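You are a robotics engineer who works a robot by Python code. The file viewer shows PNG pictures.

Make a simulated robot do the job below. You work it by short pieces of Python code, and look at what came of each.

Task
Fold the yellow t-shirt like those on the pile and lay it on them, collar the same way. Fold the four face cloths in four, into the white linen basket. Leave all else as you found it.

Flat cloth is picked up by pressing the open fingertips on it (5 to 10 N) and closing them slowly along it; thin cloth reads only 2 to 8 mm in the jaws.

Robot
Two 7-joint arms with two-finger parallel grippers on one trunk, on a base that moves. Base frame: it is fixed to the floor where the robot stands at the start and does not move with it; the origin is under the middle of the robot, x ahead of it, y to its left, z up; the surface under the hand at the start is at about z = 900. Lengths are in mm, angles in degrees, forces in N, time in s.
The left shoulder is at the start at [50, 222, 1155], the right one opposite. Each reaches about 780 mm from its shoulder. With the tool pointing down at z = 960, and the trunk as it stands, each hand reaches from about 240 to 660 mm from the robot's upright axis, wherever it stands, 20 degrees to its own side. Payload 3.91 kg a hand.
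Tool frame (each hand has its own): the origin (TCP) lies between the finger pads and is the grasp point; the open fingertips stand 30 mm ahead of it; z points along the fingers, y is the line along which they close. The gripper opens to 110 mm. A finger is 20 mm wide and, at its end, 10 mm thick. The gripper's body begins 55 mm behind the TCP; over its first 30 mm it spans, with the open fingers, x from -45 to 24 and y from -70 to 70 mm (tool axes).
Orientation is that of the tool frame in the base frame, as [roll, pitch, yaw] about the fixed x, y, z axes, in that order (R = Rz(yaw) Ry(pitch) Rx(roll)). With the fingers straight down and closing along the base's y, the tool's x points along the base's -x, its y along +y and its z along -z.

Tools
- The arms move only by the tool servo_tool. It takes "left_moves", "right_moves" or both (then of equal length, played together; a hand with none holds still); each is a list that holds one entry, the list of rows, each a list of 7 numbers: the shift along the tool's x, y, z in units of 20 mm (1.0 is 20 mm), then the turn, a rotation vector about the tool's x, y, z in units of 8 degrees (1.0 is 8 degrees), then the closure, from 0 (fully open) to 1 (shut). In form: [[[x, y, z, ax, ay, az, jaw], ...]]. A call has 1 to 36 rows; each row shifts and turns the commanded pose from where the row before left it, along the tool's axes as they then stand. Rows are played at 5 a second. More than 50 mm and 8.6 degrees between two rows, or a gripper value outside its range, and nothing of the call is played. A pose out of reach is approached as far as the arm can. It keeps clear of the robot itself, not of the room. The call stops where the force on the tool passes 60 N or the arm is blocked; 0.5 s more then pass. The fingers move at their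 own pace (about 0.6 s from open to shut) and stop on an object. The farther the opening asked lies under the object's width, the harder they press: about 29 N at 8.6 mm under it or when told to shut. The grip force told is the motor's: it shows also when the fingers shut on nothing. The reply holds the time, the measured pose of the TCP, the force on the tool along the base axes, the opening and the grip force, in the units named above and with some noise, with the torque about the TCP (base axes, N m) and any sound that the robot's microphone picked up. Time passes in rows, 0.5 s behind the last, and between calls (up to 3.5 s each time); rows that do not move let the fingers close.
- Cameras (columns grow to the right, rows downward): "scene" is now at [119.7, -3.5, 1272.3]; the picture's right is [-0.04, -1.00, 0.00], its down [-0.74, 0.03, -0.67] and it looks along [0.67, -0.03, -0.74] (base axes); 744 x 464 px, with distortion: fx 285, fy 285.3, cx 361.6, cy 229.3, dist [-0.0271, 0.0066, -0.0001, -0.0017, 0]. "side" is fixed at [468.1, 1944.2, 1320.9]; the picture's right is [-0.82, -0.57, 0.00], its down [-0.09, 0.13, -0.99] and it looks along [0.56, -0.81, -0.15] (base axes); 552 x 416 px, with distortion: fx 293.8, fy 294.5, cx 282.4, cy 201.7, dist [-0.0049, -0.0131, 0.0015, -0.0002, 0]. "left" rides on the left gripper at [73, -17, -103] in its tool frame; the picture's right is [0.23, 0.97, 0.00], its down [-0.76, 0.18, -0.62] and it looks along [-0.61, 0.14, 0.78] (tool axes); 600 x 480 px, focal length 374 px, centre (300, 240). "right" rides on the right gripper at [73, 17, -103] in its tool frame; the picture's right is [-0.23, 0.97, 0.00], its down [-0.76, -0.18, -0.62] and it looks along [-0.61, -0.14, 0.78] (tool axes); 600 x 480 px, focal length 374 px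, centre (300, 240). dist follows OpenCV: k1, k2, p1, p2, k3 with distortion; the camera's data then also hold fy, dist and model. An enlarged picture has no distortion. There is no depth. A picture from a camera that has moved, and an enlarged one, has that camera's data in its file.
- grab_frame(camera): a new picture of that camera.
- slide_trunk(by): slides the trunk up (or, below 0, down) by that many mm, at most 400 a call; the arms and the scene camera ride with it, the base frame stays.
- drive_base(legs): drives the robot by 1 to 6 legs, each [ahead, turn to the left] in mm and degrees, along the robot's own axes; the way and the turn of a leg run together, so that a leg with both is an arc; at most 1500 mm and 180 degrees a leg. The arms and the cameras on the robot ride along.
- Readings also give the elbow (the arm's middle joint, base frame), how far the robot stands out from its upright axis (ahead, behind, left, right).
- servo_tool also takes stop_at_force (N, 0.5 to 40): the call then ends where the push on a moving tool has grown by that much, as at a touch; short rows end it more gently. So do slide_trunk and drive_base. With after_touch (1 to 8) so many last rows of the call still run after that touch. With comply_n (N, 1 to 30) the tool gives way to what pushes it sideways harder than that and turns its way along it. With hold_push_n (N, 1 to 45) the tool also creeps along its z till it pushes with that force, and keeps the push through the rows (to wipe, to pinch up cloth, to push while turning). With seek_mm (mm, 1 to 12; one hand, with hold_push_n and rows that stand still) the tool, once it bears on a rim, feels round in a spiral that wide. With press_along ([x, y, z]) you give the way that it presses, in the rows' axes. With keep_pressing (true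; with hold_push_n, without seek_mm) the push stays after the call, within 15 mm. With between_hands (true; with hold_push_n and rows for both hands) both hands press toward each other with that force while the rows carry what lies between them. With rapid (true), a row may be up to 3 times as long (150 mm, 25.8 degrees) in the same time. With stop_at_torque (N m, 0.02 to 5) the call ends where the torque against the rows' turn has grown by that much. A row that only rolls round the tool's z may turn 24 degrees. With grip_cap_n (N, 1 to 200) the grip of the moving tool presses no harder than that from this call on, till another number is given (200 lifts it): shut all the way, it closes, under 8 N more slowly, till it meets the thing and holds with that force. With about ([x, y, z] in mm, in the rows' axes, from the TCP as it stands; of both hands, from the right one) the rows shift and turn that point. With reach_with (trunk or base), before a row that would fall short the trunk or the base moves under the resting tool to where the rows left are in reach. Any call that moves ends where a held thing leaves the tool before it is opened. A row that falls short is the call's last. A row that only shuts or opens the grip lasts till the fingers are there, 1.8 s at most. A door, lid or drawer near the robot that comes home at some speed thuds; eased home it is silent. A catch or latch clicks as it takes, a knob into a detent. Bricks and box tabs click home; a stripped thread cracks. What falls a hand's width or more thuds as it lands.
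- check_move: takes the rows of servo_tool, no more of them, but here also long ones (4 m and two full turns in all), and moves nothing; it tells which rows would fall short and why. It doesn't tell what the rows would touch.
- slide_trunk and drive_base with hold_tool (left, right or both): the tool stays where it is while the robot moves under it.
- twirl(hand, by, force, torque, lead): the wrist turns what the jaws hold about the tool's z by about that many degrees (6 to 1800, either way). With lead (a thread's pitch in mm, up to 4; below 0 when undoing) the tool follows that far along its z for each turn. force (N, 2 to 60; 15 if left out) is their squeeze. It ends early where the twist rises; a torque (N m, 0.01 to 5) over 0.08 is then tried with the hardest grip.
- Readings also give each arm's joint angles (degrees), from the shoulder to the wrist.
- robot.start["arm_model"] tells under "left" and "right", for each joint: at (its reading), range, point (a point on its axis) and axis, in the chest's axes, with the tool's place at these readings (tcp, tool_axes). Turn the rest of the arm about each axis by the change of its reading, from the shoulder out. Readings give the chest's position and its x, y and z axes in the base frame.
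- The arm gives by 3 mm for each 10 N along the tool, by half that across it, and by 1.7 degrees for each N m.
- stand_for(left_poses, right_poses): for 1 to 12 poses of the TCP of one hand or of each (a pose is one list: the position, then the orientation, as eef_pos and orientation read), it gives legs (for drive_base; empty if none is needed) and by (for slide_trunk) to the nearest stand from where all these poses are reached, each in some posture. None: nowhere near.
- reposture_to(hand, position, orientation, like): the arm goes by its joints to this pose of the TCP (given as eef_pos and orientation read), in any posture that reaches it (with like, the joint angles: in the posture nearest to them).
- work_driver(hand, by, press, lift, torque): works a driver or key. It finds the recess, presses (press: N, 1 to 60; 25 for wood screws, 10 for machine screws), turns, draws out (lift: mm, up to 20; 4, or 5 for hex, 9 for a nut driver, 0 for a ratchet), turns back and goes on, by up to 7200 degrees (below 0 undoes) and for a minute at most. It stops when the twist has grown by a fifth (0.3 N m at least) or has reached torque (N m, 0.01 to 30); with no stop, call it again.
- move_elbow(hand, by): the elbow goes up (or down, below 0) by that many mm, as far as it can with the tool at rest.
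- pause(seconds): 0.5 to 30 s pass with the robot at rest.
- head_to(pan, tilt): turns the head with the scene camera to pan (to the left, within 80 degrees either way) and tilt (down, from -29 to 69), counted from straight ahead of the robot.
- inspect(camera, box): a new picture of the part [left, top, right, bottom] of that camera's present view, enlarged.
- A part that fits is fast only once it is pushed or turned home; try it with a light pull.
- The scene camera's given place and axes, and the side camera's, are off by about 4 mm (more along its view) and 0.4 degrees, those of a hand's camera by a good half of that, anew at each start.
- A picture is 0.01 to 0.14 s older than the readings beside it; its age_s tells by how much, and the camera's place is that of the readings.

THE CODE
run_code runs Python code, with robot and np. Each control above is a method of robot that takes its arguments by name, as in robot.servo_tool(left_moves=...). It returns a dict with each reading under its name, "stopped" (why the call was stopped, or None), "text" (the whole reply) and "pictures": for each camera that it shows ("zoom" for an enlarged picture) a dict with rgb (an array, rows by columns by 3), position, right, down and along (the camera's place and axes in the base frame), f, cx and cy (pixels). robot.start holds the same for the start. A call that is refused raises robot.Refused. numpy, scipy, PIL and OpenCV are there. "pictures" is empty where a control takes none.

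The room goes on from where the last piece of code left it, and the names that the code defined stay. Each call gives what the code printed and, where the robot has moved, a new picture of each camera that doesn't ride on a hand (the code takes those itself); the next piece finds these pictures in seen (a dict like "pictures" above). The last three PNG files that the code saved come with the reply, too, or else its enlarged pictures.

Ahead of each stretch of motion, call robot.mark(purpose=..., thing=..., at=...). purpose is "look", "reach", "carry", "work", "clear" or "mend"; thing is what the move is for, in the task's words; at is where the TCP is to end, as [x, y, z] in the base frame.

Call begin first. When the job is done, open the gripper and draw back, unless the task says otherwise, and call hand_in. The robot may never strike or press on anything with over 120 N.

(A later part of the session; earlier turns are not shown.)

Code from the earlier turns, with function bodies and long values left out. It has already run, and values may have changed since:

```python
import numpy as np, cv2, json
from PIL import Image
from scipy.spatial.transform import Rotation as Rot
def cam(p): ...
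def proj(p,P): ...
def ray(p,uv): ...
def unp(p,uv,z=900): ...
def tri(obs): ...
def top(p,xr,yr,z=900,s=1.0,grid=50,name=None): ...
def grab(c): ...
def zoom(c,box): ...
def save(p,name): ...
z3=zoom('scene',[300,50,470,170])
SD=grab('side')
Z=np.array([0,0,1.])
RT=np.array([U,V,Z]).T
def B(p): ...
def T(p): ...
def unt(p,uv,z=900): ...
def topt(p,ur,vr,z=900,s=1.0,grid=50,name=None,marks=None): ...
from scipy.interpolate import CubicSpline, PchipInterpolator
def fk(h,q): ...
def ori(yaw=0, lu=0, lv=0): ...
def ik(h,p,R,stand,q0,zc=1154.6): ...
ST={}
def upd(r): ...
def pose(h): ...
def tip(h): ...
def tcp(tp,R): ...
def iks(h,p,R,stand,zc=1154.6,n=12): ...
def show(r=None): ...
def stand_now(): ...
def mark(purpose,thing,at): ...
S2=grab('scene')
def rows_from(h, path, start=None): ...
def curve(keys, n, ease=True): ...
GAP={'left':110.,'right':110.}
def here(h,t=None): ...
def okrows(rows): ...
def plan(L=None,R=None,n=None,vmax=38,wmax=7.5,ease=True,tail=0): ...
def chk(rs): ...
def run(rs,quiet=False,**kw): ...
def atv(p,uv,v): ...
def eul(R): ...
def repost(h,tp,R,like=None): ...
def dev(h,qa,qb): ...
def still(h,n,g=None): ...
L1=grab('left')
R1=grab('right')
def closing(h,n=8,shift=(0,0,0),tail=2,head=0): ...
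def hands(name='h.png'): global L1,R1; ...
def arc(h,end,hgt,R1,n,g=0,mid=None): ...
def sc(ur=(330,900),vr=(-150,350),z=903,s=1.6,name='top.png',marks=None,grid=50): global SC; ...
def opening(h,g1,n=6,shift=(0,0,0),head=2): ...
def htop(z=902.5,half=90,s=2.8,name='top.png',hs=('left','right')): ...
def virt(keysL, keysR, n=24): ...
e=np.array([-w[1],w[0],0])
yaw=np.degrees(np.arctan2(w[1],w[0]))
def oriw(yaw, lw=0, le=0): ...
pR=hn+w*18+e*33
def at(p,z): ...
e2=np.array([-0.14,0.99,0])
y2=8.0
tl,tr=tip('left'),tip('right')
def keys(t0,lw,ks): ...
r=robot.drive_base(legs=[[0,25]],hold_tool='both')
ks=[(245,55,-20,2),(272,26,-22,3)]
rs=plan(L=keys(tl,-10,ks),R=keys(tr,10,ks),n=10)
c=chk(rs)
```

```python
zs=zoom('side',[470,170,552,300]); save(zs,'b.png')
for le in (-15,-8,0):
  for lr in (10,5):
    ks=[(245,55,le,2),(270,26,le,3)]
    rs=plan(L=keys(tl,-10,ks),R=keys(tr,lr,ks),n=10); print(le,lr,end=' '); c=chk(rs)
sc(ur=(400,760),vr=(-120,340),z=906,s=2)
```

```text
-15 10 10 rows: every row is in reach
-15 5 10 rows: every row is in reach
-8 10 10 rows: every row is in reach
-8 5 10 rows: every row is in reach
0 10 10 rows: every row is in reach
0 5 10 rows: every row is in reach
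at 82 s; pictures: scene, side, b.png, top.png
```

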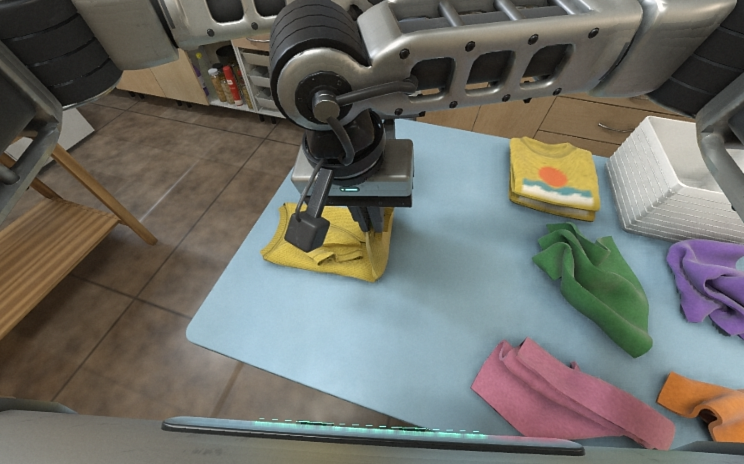

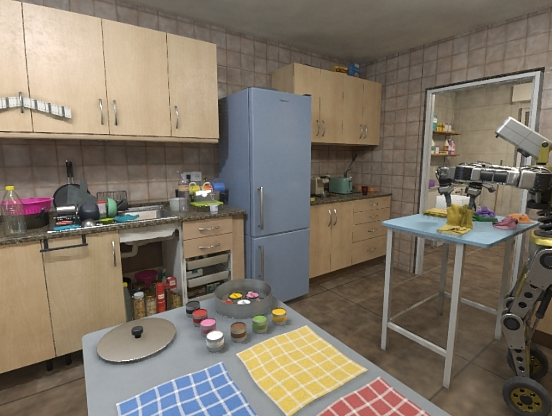

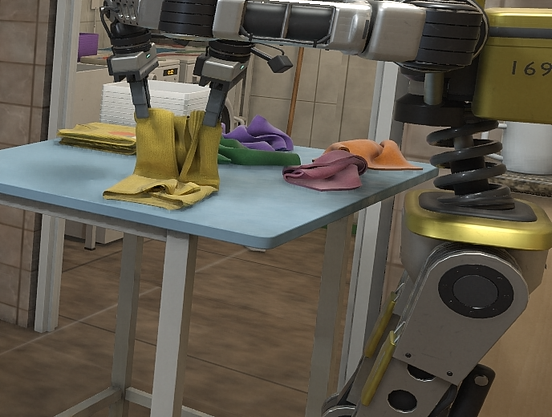

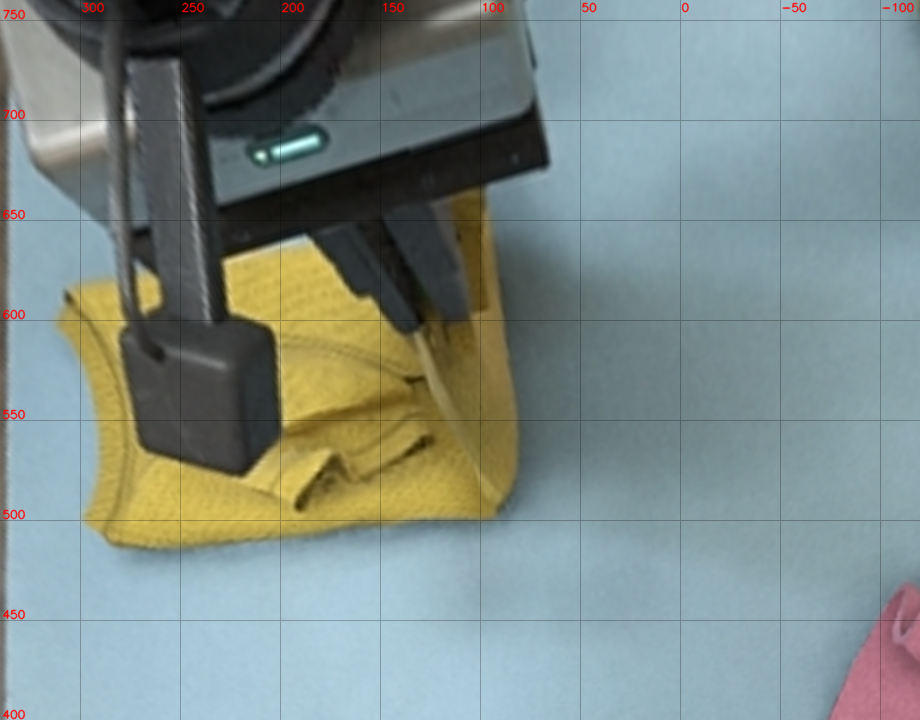

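```python
ks=[(248,56,-14,2),(278,24,-14,3)]
rs=plan(L=keys(tl,-10,ks),R=keys(tr,10,ks),n=10); c=chk(rs)
if 'every row' in c['text']:
    r=run(rs); hands(); sc(ur=(400,760),vr=(-120,340),z=912,s=2)
```

```text
10 rows: every row is in reach
left tip [610.2 247.4 929.8] z [-0.14 -0.26 -0.96] y [-0.16  0.96 -0.24] gap 7.8 F [-0.6 -1.  -0.1] q [ 83  34 -95  84 103 -78  41]
right tip [500.3 236.4 928.2] z [ 0.21 -0.22 -0.95] y [-0.11  0.96 -0.24] gap 6.8 F [-0.6 -0.4  1.6] q [  86  -22 -103   71  -98   94  -80]
stand (194.6, 18.4, np.float64(13.9)) chest z 1221.3 t 84.2
at 85 s; pictures: scene, side, h.png, top.png
```

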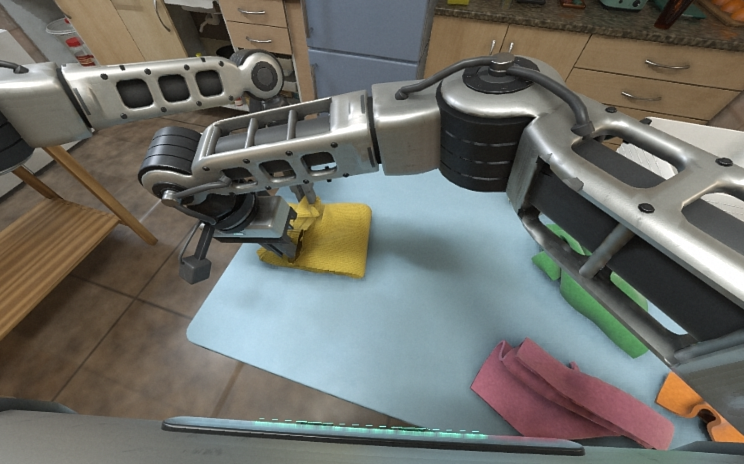

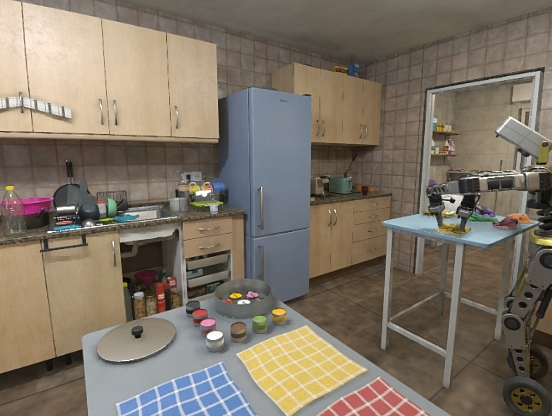

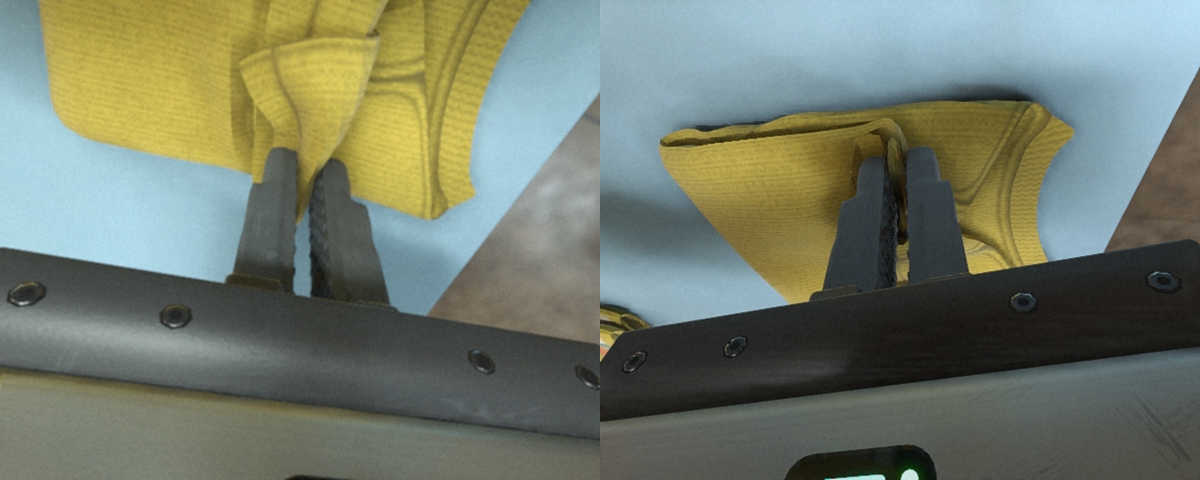

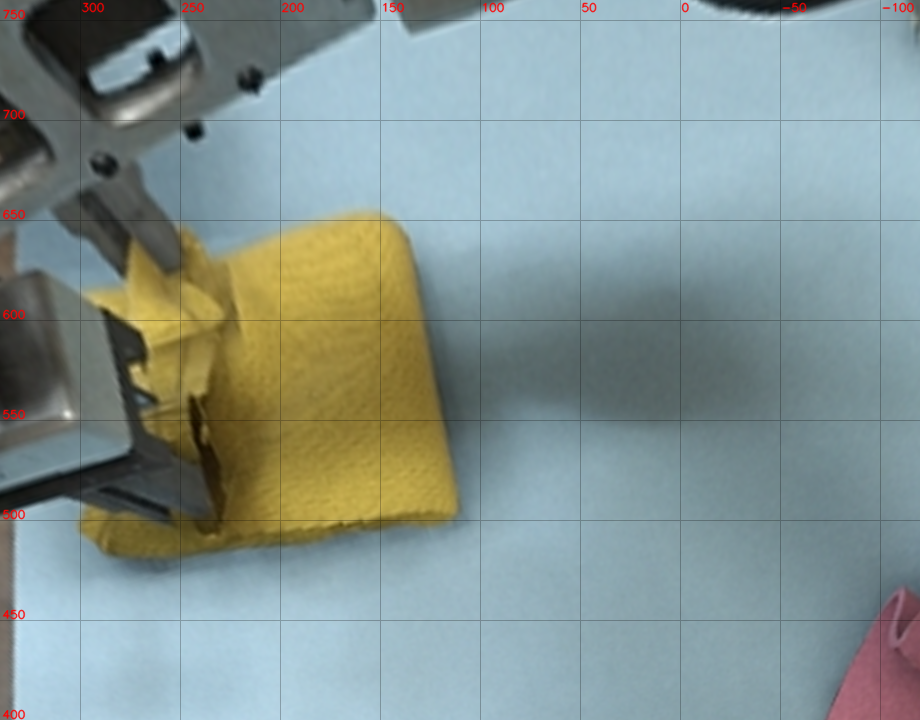

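```python
mark('clear','yellow t-shirt',(510,200,1010))
def keys2(t0,lw,ks): return [(t0+e2*s+Z*h,oriw(y2,lw,le),g,t) for s,h,le,g,t in ks]
ks=[(280,24,-13,18,1.5),(312,23,-3,20,4.5),(322,55,0,30,6.5),(260,85,0,44,9.5),(225,75,0,50,11)]
rs=plan(L=keys2(tl,-10,ks),R=keys2(tr,10,ks),n=14,ease=False); c=chk(rs)
if 'every row' in c['text']:
    r=run(rs); hands(); sc(ur=(400,760),vr=(-120,340),z=912,s=2)
```

```text
14 rows: every row is in reach
left tip [617.6 193.9 980.6] z [-0.17 -0.02 -0.98] y [-0.14  0.99  0.  ] gap 49.8 F [0.1 0.6 0.1] q [ 93  20 -98  81 102 -89  55]
right tip [507.8 184.6 980. ] z [ 0.17  0.02 -0.98] y [-0.14  0.99 -0.  ] gap 49.8 F [ 0.2 -1.1 -0.1] q [ 91  -1 -95 101 -99  88 -72]
stand (194.7, 18.3, np.float64(13.9)) chest z 1217.6 t 87.9
at 88 s; pictures: scene, side, h.png, top.png
```

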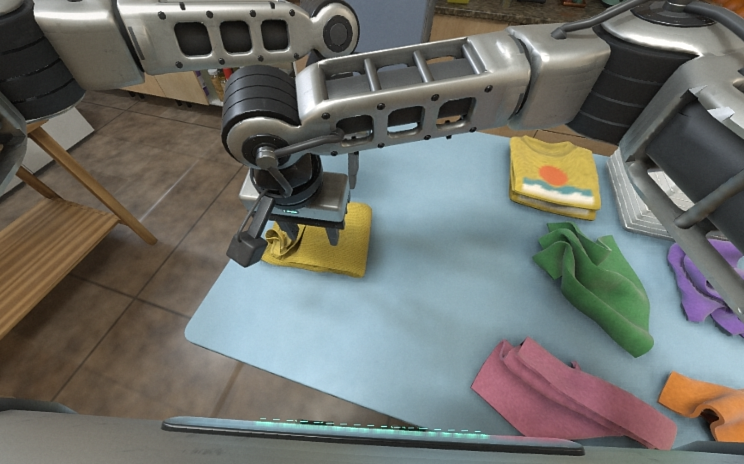

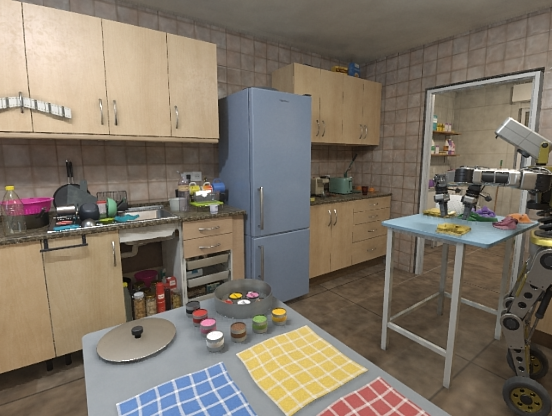

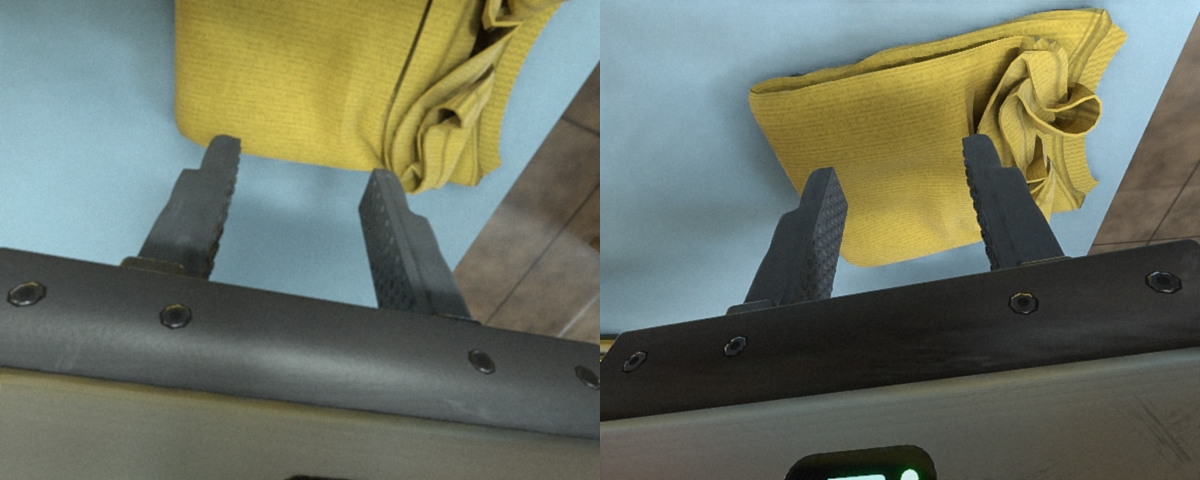

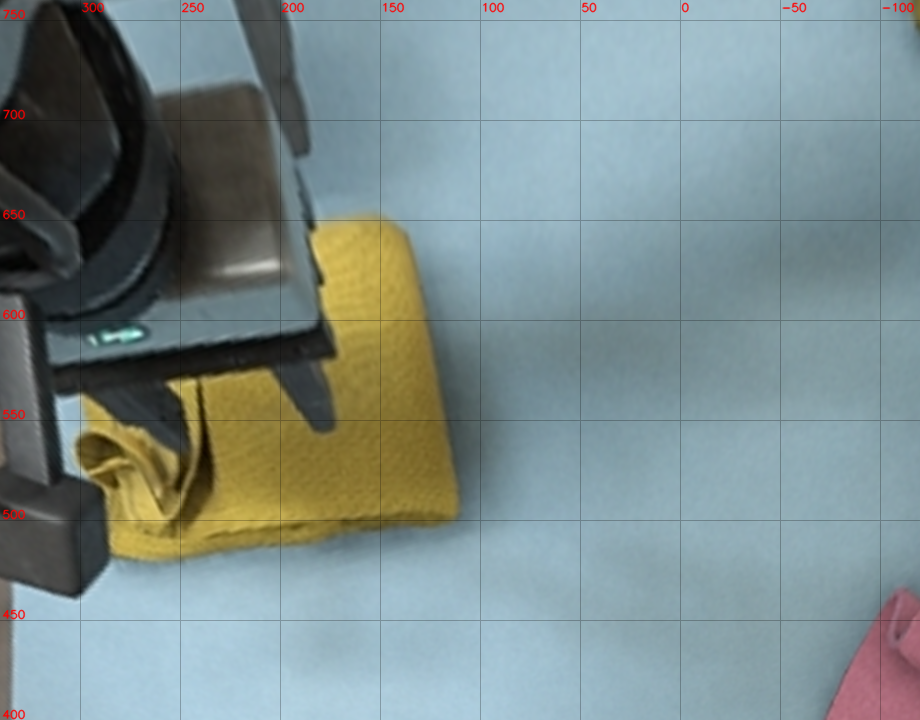

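```python
a=topt(L1,(460,690),(80,330),z=910,s=2.4,grid=25); b=topt(R1,(460,690),(80,330),z=910,s=2.4,grid=25)
Image.fromarray(np.hstack([a,b])).save('top.png')
fn=np.array([495,112,910.]); ff=np.array([641,134,910.])
w=(ff-fn); W=np.linalg.norm(w); w/=W; e=np.array([-w[1],w[0],0]); yaw=np.degrees(np.arctan2(w[1],w[0])); print(W,e,yaw)
def oriw2(yaw,spin,lw=0,le=0):
    return Rot.from_euler('z',yaw,degrees=True).as_matrix()@Rot.from_rotvec(np.radians([le,0,0])).as_matrix()@ori(spin,lw,0)
pL=ff-w*21+e*17; pR=fn+w*19+e*17; print(pL,pR)
L=[(at(pL+w*20+e*25,985),oriw2(yaw,-90,-12),44,1),(at(pL+w*3,960),oriw2(yaw,-165,-10,5),42,1.85),(at(pL,932),oriw2(yaw,-180,-10,5),42,2.1)]
R=[(at(pR-w*10+e*25,985),oriw2(yaw,-90,12),44,1),(at(pR-w*3,960),oriw2(yaw,-165,10,5),42,1.85),(at(pR,932),oriw2(yaw,-180,10,5),42,2.1)]
rs=plan(L=L,R=R,wmax=8.4,ease=False); c=chk(rs)
```

```text
147.648230602334 [-0.1490028   0.98883677  0.        ] 8.569141879837643
[617.70138013 147.68116632 910.        ] [511.25485108 131.64127838 910.        ]
23 rows: every row is in reach
at 88 s; pictures: scene, side, top.png
```

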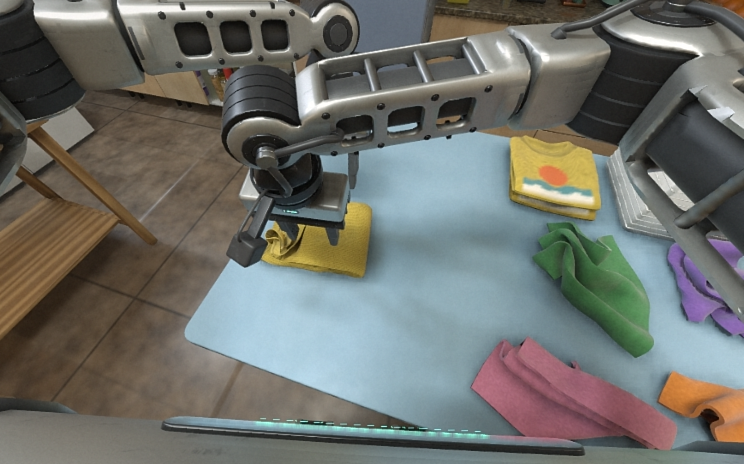

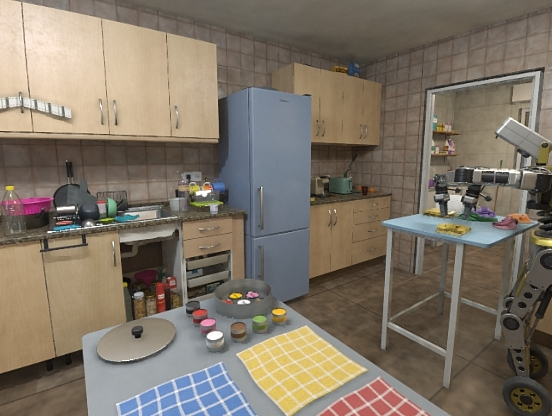

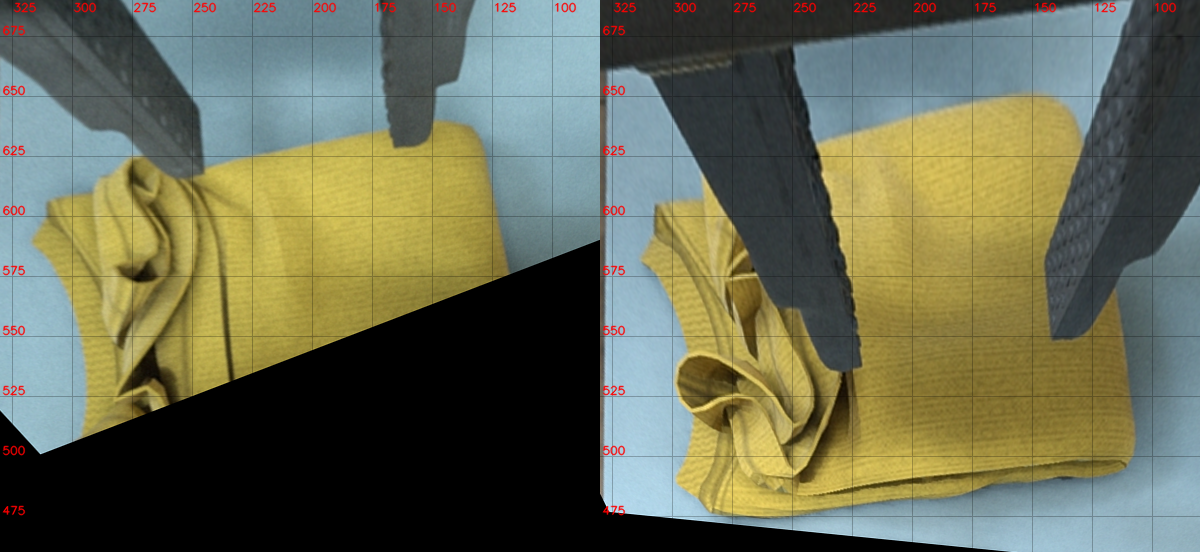

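```python
fn=np.array([496,109,910.]); ff=np.array([637,131,910.])
w=(ff-fn); W=np.linalg.norm(w); w/=W; e=np.array([-w[1],w[0],0]); yaw=np.degrees(np.arctan2(w[1],w[0]))
pL=ff-w*19+e*18; pR=fn+w*18+e*18; print(pL,pR,yaw)
L=[(at(pL+w*22+e*25,985),oriw2(yaw,-90,-12),44,1),(at(pL+w*5,965),oriw2(yaw,-165,-10,5),42,1.85),(at(pL+w*3,940),oriw2(yaw,-180,-10,5),42,2.1)]
R=[(at(pR-w*10+e*25,985),oriw2(yaw,-90,12),44,1),(at(pR-w*5,965),oriw2(yaw,-165,10,5),42,1.85),(at(pR-w*3,940),oriw2(yaw,-180,10,5),42,2.1)]
rs=plan(L=L,R=R,wmax=8.4,ease=False); c=chk(rs)
mark('reach','yellow t-shirt, fold end',at(pR,970))
if 'every row' in c['text']:
    r=run(rs); hands(); htop(z=913)
```

```text
[615.45220114 145.85571824 910.        ] [511.00988135 129.55975345 910.        ] 8.868262833207593
23 rows: every row is in reach
left tip [618.6 146.9 940.2] z [-0.19  0.06 -0.98] y [ 0.15 -0.98 -0.09] gap 43.8 F [0.7 1.1 0.5] q [  84   10  -93   75   91  -93 -119]
right tip [507.8 129.3 939.6] z [ 0.16  0.11 -0.98] y [ 0.16 -0.98 -0.09] gap 43.8 F [ 0.4 -1.2  1.9] q [  69   13  -85  116 -119   96  104]
stand (194.7, 18.3, np.float64(13.9)) chest z 1220.6 t 92.9
at 93 s; pictures: scene, side, h.png, top.png
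```

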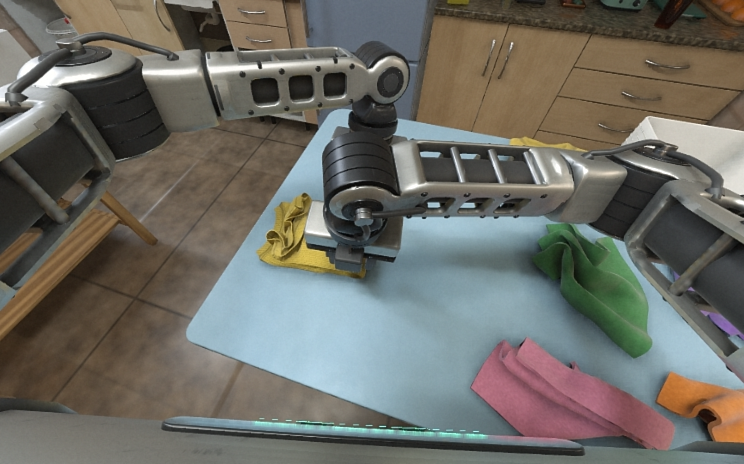

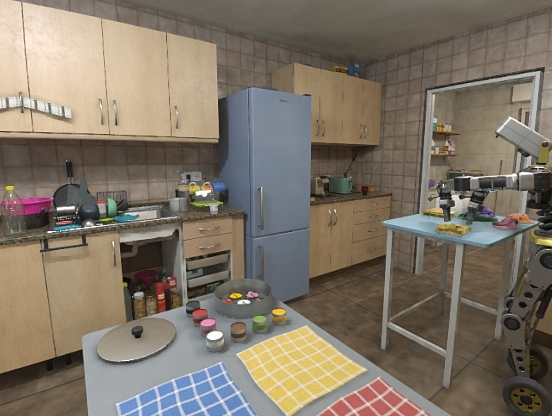

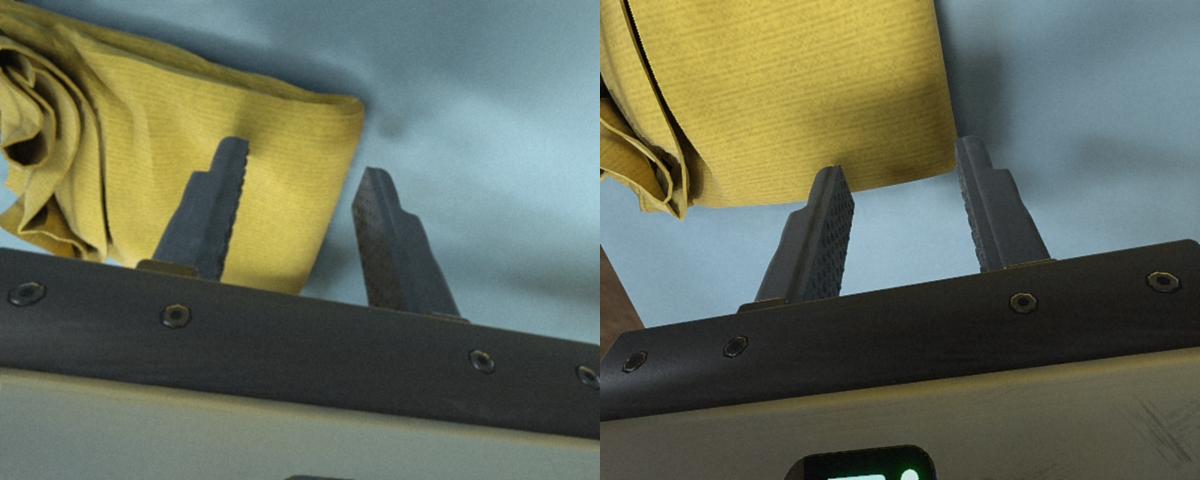

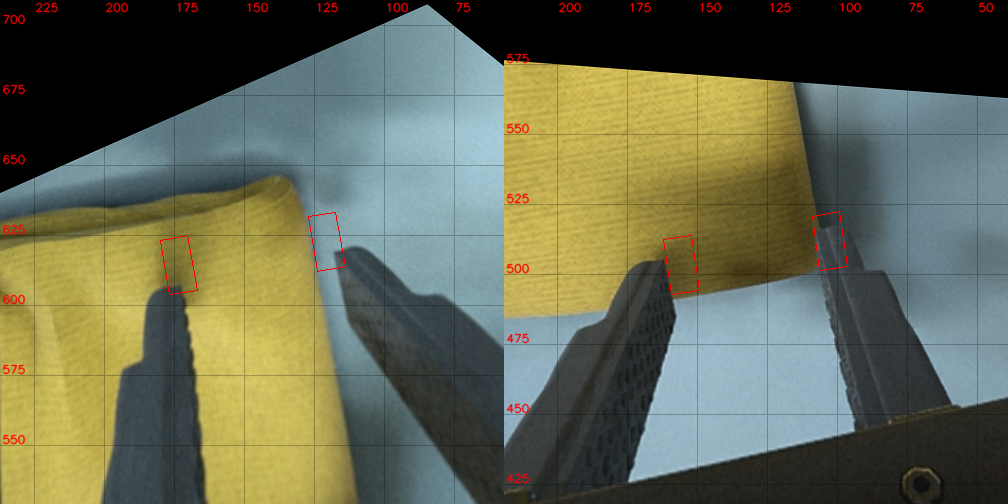

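```python
mark('work','yellow t-shirt, pinch the fold',at(pR+e*14,935))
run(plan(L=[((620,145.5,910),oriw2(yaw,-180,-10,5),GAP['left'])],R=[((512,127.5,910),oriw2(yaw,-180,10,5),GAP['right'])],n=4),quiet=True)
r=run({'left':closing('left',8,shift=e*13,head=4),'right':closing('right',8,shift=e*13,head=4)},hold_push_n=7)
hands()
```

```text
left tip [617.6 155.9 908.9] z [-0.18  0.06 -0.98] y [ 0.15 -0.98 -0.08] gap 8.8 F [-1.7 -1.2  7.3] q [  81   10  -96   74   90  -90 -120]
right tip [511.3 140.1 908.3] z [ 0.16  0.11 -0.98] y [ 0.16 -0.98 -0.09] gap 7.8 F [ 1.1 -2.7  6.1] q [  67   12  -88  112 -124   93  103]
stand (194.7, 18.3, np.float64(13.9)) chest z 1219.8 t 97.4
at 97 s; pictures: scene, side, h.png
```

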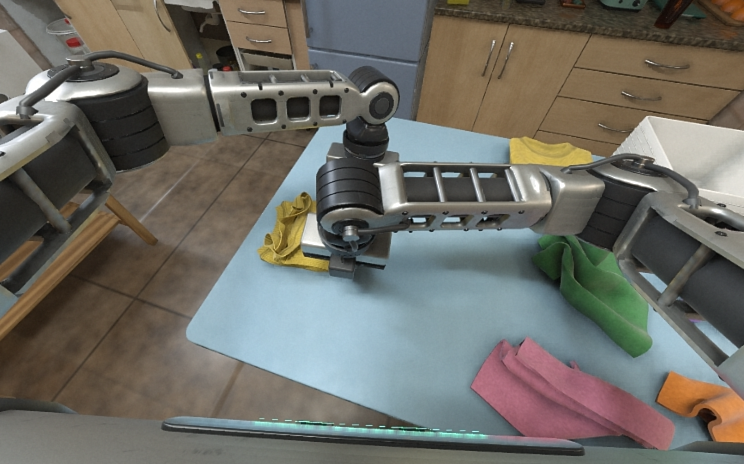

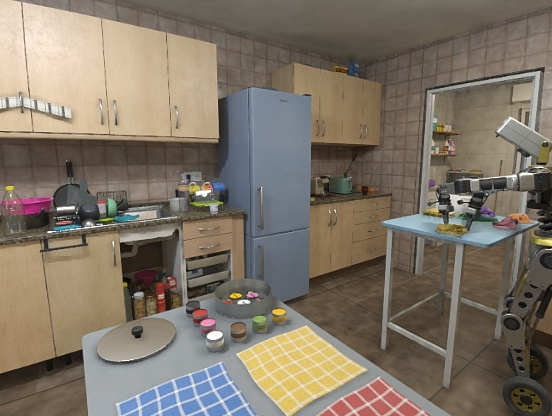

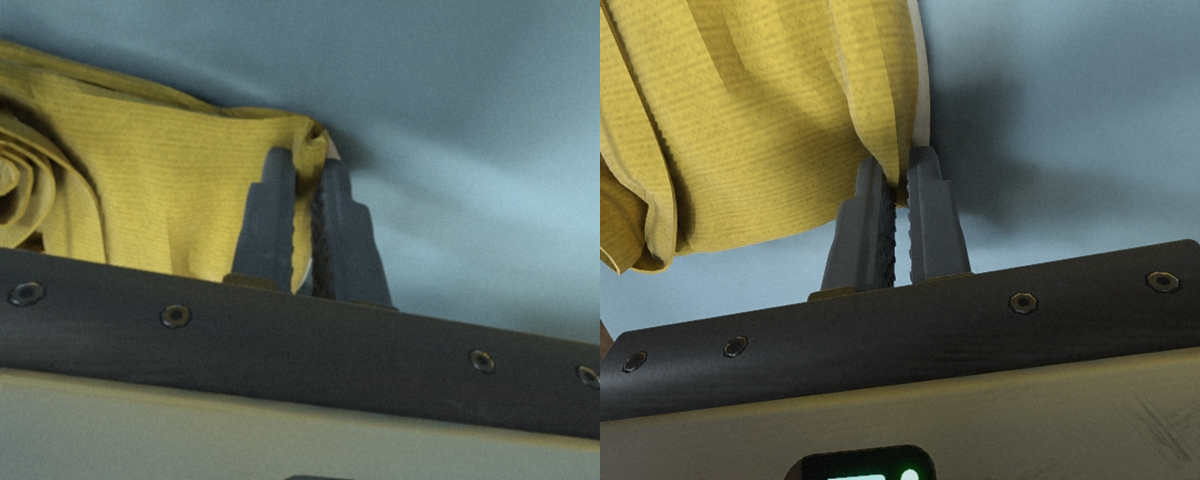

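```python
tl,tr=tip('left'),tip('right'); cen=(tl+tr)/2; half=np.linalg.norm((tl-tr)[:2])/2; print(cen,half)
def pair(ks,spin=-180,lw=10):
    L=[];R=[]
    for c,yw,le,hf,g,t in ks:
        d=np.array([np.cos(np.radians(yw)),np.sin(np.radians(yw)),0])
        L.append((np.array(c)+d*hf,oriw2(yw,spin,-lw,le),g,t)); R.append((np.array(c)-d*hf,oriw2(yw,spin,lw,le),g,t))
    return L,R
def pair_plan(c0,y0,le0,hf0,ks,n,spin=-180,lw=10,ease=True):
    # both hands as one rigid bar; keys (centre, yaw, lean, half width, gap, t)
    A=np.array([[*c0,y0,le0,hf0,GAP['left'],0]]+[[*k[0],*k[1:]] for k in ks],float)
    t=A[:,-1]/A[-1,-1]; s=np.arange(1,n+1)/n
    if ease: s=0.5*s+0.5*(3*s*s-2*s**3)
    X=PchipInterpolator(t,A[:,:-1])(np.clip(s,0,1))
    L,R=pair([(x[:3],x[3],x[4],x[5],x[6],0) for x in X],spin,lw)
    return {h:rows_from(h,[(p-30*Q[:,2],Q,g) for p,Q,g,_ in K]) for h,K in (('left',L),('right',R))}
rs=pair_plan(cen,yaw,5,half,[((562,165,1010),yaw,3,half+1,0,1),((570,160,1125),yaw+5,-3,half+1,0,2.1),((602,120,1160),104,-25,half+1,0,5)],28)
print([okrows(v) for v in rs.values()]); c=chk(rs)
```

```text
[564.45 148.   908.6 ] 53.73390456685612
[(np.float64(26.498613473161193), np.float64(7.471361899948362)), (np.float64(26.557787332532055), np.float64(7.471754000233145))]
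28 rows: every row is in reach
at 101 s; pictures: scene, side
```

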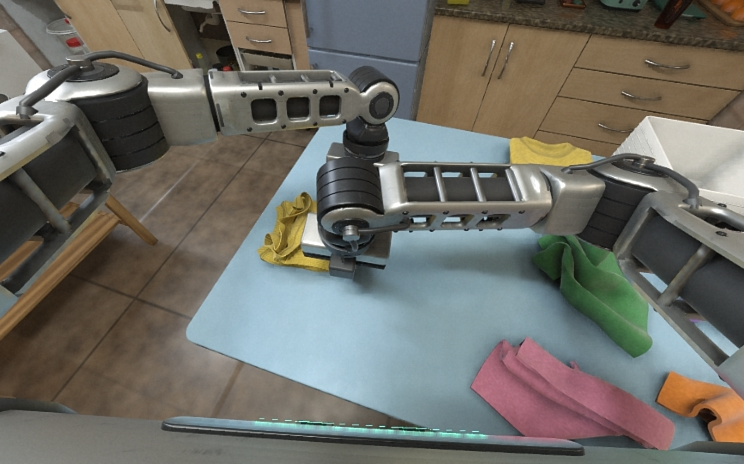

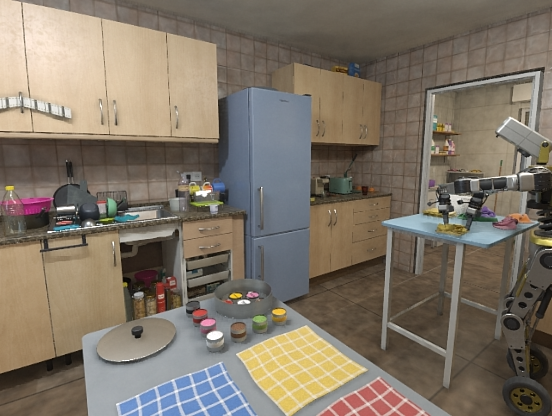

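```python
mark('carry','yellow t-shirt',(602,68,1187))
r=run(rs); hands()
zs=zoom('side',[420,150,500,240]); save(zs,'b.png')
z=zoom('scene',[240,60,520,300]); save(z,'a.png')
```

```text
left tip [ 588.5  174.7 1157.2] z [ 0.44 -0.07 -0.89] y [0.88 0.22 0.42] gap 7.5 F [-0.9 -0.1  0. ] q [112  35 -86 118  90 -84  -7]
right tip [ 617.    67.6 1156.5] z [ 0.36  0.27 -0.89] y [0.88 0.21 0.42] gap 7.0 F [-1.  -1.   1.1] q [107  35 -81 118 -92  87  -7]
stand (194.7, 18.3, np.float64(13.9)) chest z 1219.8 t 107.0
at 107 s; pictures: scene, side, h.png, b.png, a.png
```

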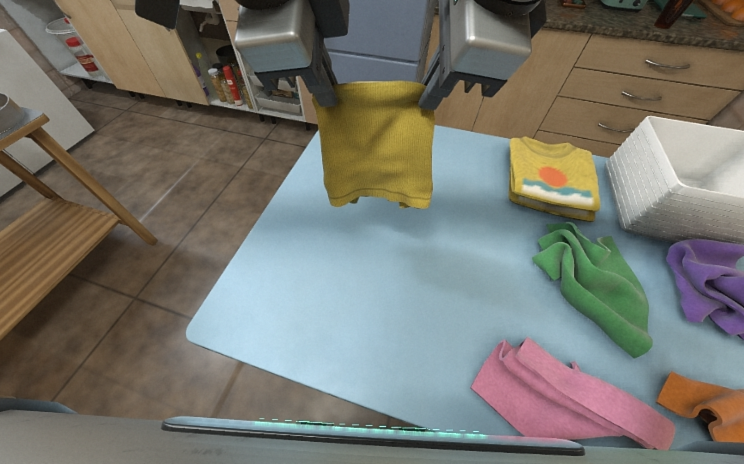

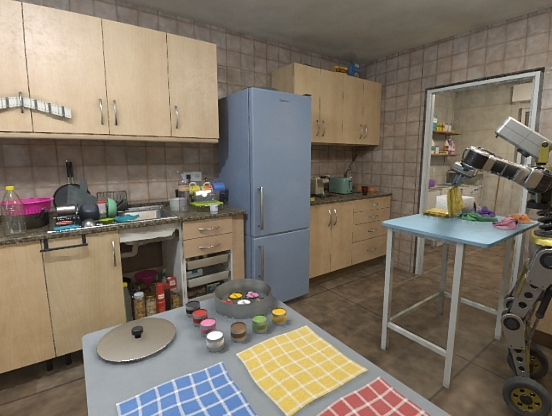

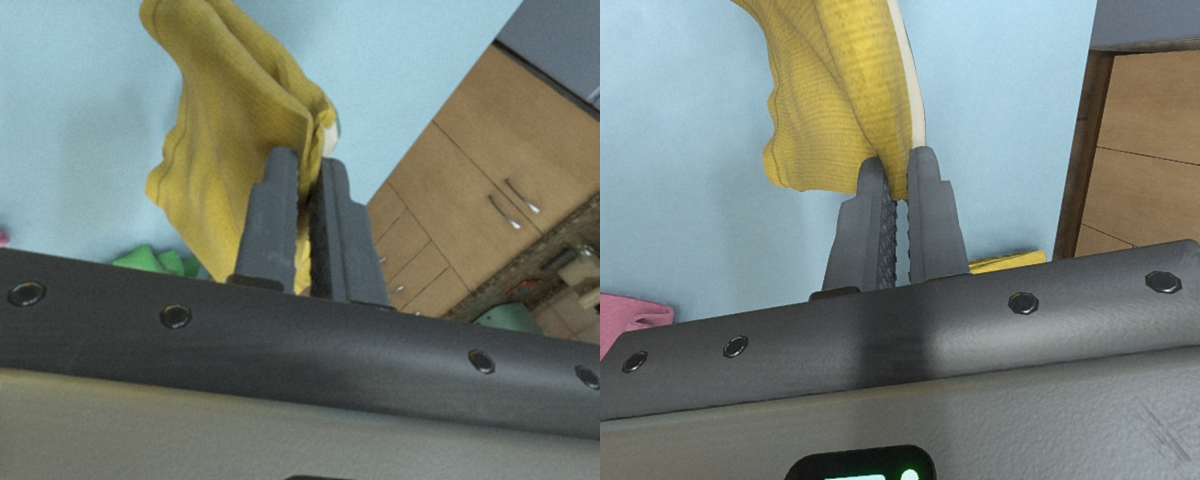

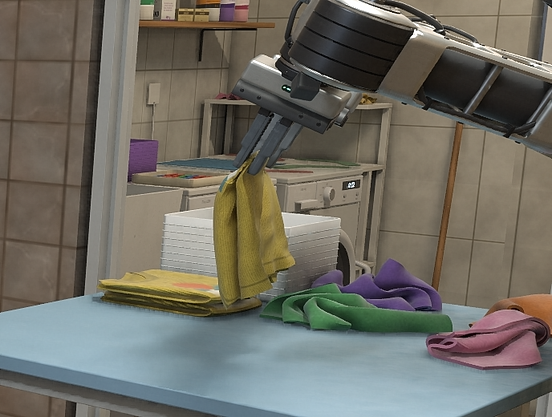

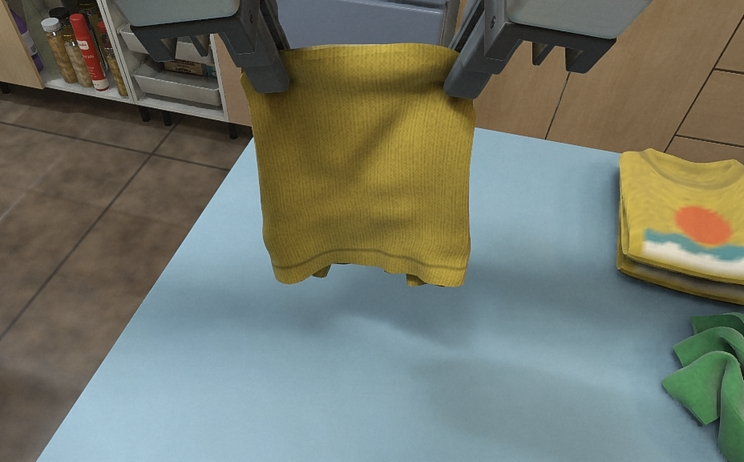

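```python
zb=zoom('scene',[590,100,744,250]); save(zb,'a.png')
Image.fromarray(cv2.resize(S2['rgb'][50:190,490:690],None,fx=4,fy=4,interpolation=cv2.INTER_CUBIC)).save('b.png')
print('floor pts right',unt(S2,[(530,420),(530,445),(740,403)],0))
print('side: cabinet',unt(SD,[(519,300),(514,288)],0))
zs=zoom('side',[470,150,552,330]); save(zs,'c.png')
```

```text
floor pts right [[  316.3  -636.4     0. ]
 [  235.8  -614.      0. ]
 [  410.9 -1520.1     0. ]]
side: cabinet [[  546.9 -1312.5     0. ]
 [  662.4 -1585.3     0. ]]
at 110 s; pictures: a.png, b.png, c.png
```

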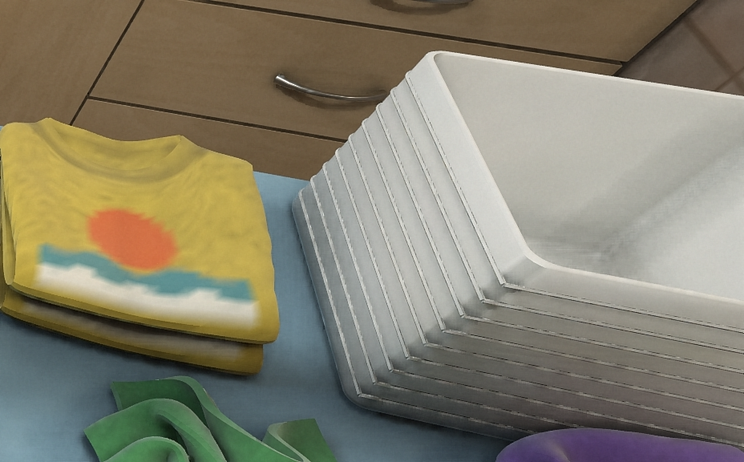

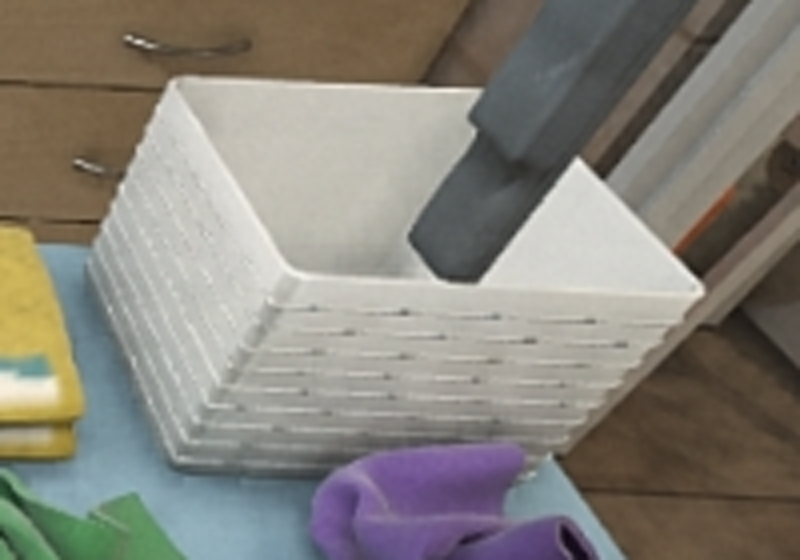

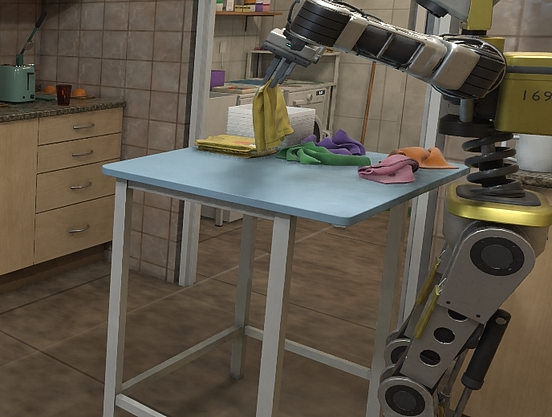

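```python
def s2(p): return (490+p[0]/4-0.4,50+p[1]/4-0.4)
for nm,obs in [('far-left',[(z3,(175,90)),(zb,(428,53)),(S2,s2((172,78)))]),('near-left',[(zb,(528,264)),(S2,s2((290,275)))]),('near-right',[(z3,(544,130)),(S2,s2((704,288)))]),('foot nl',[(z3,(283,356)),(zb,(350,400)),(S2,s2((172,465)))])]:
    X,er=tri(obs); print(nm,T(X),er)
print('far-right',unt(z3,[(402,56)],1022))
C,D=ray(S2,[(530,420),(530,445),(740,403)]); print(T(C),np.round(D@RT,3))
for stand in [(196,18,-12),(196,-130,0)]:
  for c,le in [((960,-200,1100),-62),((900,-200,1030),-55),((830,-200,975),-45),((770,-200,955),-35)]:
    L,R=pair([(c,90,le,55,0,0)])
    out=[]
    for h,K in (('left',L),('right',R)):
        q,er,a=ik(h,tcp(K[0][0],K[0][1]),K[0][1],stand,ST[h+'_joint angles'],1219); out.append((h,np.round(q).astype(int).tolist(),round(er,1)))
    print(stand,c,out)
```

```text
far-left [ 937.  -335.2 1024.1] [1.4, 1.9, 1.4]
near-left [ 728.2 -320.1 1031.3] [1.3, 1.3]
near-right [ 750.  -534.6 1022.1] [1.0, 1.0]
foot nl [ 740.7 -329.7  905.7] [0.4, 1.8, 1.7]
far-right [[ 947.3 -538.  1022. ]]
[ 241.9   24.6 1329.1] [[ 0.05  -0.445 -0.894]
 [-0.004 -0.433 -0.901]
 [ 0.083 -0.755 -0.65 ]]
(196, 18, -12) (960, -200, 1100) [('left', [92, -12, -110, 23, 58, -39, -22], np.float64(0.1)), ('right', [85, 11, -78, 30, -94, 29, -95], np.float64(0.1))]
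(196, 18, -12) (900, -200, 1030) [('left', [91, -2, -109, 50, 47, -50, -5], np.float64(0.0)), ('right', [84, 25, -91, 57, -106, 29, -67], np.float64(0.0))]
(196, 18, -12) (830, -200, 975) [('left', [89, 2, -107, 64, 49, -57, 0], np.float64(0.0)), ('right', [82, 34, -95, 73, -111, 36, -56], np.float64(0.0))]
(196, 18, -12) (770, -200, 955) [('left', [88, 4, -105, 74, 56, -63, 2], np.float64(0.0)), ('right', [82, 40, -94, 84, -108, 46, -54], np.float64(0.0))]
(196, -130, 0) (960, -200, 1100) [('left', [94, 0, -105, 43, 52, -35, -23], np.float64(0.0)), ('right', [91, 23, -96, 60, -130, 34, -33], np.float64(0.0))]
(196, -130, 0) (900, -200, 1030) [('left', [90, 7, -104, 63, 44, -44, -12], np.float64(0.0)), ('right', [86, 30, -96, 77, -137, 41, -24], np.float64(0.0))]
(196, -130, 0) (830, -200, 975) [('left', [88, 12, -104, 77, 46, -52, -8], np.float64(0.0)), ('right', [83, 36, -97, 89, -134, 48, -21], np.float64(0.0))]
(196, -130, 0) (770, -200, 955) [('left', [88, 15, -103, 86, 54, -58, -8], np.float64(0.0)), ('right', [84, 40, -98, 98, -126, 54, -21], np.float64(0.0))]
at 110 s; pictures: none, as the robot has not moved
```

```python
mark('carry','yellow t-shirt',(600,-185,1187))
r=robot.drive_base(legs=[[-230,20],[0,-64],[218,30]]); show(r)
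zs=zoom('side',[420,150,500,240]); save(zs,'b.png')
z=zoom('scene',[240,60,560,300]); save(z,'a.png')
```

```text
left tip [ 615.2  -98.1 1156.8] z [ 0.41 -0.18 -0.89] y [ 0.91 -0.03  0.42] gap 7.2 F [-2.4  0.2  0.2] q [112  35 -86 118  90 -84  -7]
right tip [ 612.6 -208.9 1156.5] z [ 0.42  0.16 -0.89] y [ 0.91 -0.04  0.42] gap 7.0 F [-0.4  0.1  0.4] q [107  35 -81 118 -92  87  -7]
stand (190.8, -137.2, np.float64(-2.1)) chest z 1219.8 t 116.6
at 117 s; pictures: scene, side, b.png, a.png
```

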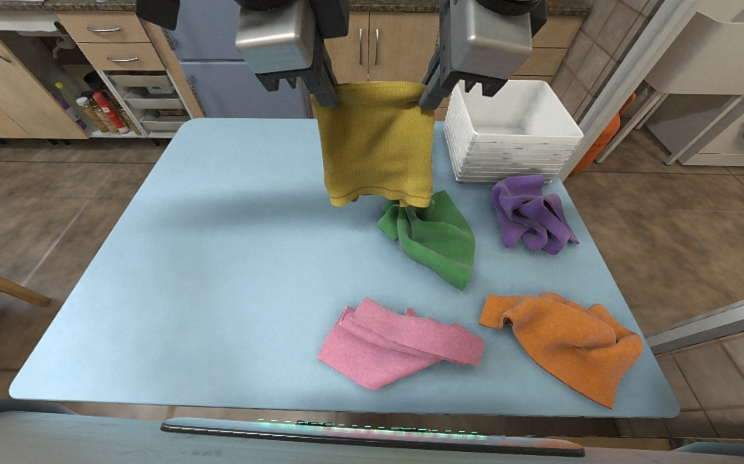

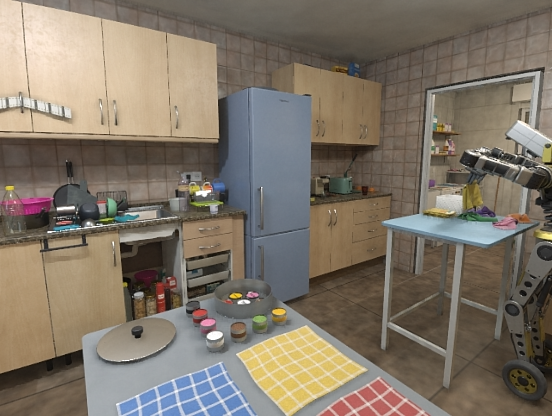

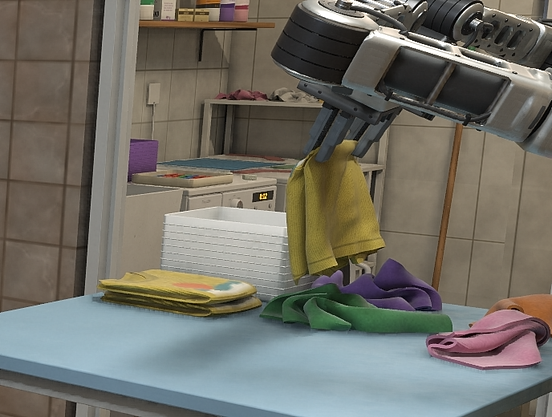

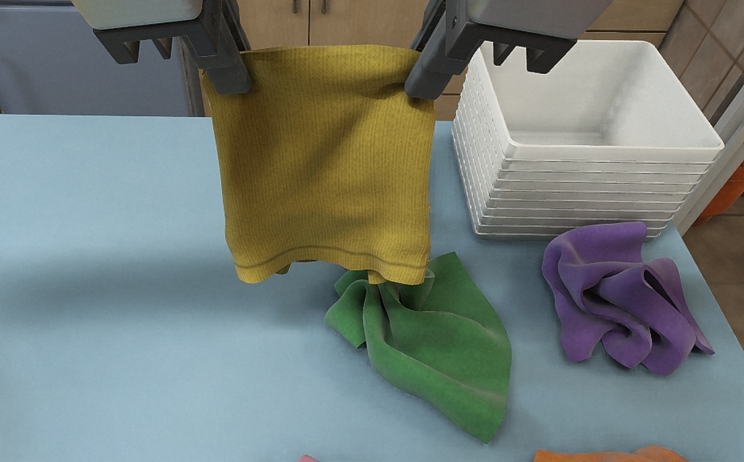

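```python
def pair2(ks,spin=-180):
    L=[];R=[]
    for c,yw,le,hf,g,ll,lr in ks:
        d=np.array([np.cos(np.radians(yw)),np.sin(np.radians(yw)),0])
        L.append((np.array(c)+d*hf,oriw2(yw,spin,-ll,le),g)); R.append((np.array(c)-d*hf,oriw2(yw,spin,lr,le),g))
    return L,R
def pair_plan2(ks,n,spin=-180,ease=True):
    # keys: (centre, yaw, lean, half, gap, left side lean, right side lean, t); the first is the present state
    A=np.array([[*k[0],*k[1:]] for k in ks],float)
    t=A[:,-1]/A[-1,-1]; s=np.arange(1,n+1)/n
    if ease: s=0.5*s+0.5*(3*s*s-2*s**3)
    X=PchipInterpolator(t,A[:,:-1])(np.clip(s,0,1))
    L,R=pair2([(x[:3],*x[3:]) for x in X],spin)
    return {h:rows_from(h,[(p-30*Q[:,2],Q,g) for p,Q,g in K]) for h,K in (('left',L),('right',R))}
tl,tr=tip('left'),tip('right'); cen=(tl+tr)/2; half=np.linalg.norm((tl-tr)[:2])/2
k0=(cen,88.5,-25,half,0,10,10,0)
k1=((800,-192,1168),90,-48,half,0,16,4,1); k2=((945,-201,1150),90,-60,half,0,18,2,2); k3=((958,-201,1092),90,-60,half,0,18,2,2.7)
rs=pair_plan2([k0,k1,k2,k3],22); print([okrows(v) for v in rs.values()]); c=chk(rs)
mark('carry','yellow t-shirt',(740,-256,975))
if 'every row' in c['text']:
    r=run(rs); hands()
    zs=zoom('side',[400,150,480,240]); save(zs,'b.png')
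    z=zoom('scene',[300,50,540,210]); save(z,'a.png')
```

```text
[(np.float64(27.573159920473387), np.float64(3.0438393650125493)), (np.float64(27.47889233575473), np.float64(3.0441651466370874))]
22 rows: every row is in reach
left tip [ 957.8 -146.1 1091.4] z [ 0.82 -0.31 -0.47] y [0.5  0.   0.87] gap 7.0 F [-1.6  0.2 -0.9] q [ 89   9 -93  48  54 -32 -37]
right tip [ 958.2 -256.6 1091.8] z [ 0.87  0.03 -0.5 ] y [ 0.5  -0.    0.87] gap 6.8 F [-0.4 -0.9  3.5] q [  89   13  -92   53 -136   43  -32]
stand (191.1, -137.3, np.float64(-2.1)) chest z 1219.8 t 123.1
at 124 s; pictures: scene, side, h.png, b.png, a.png
```

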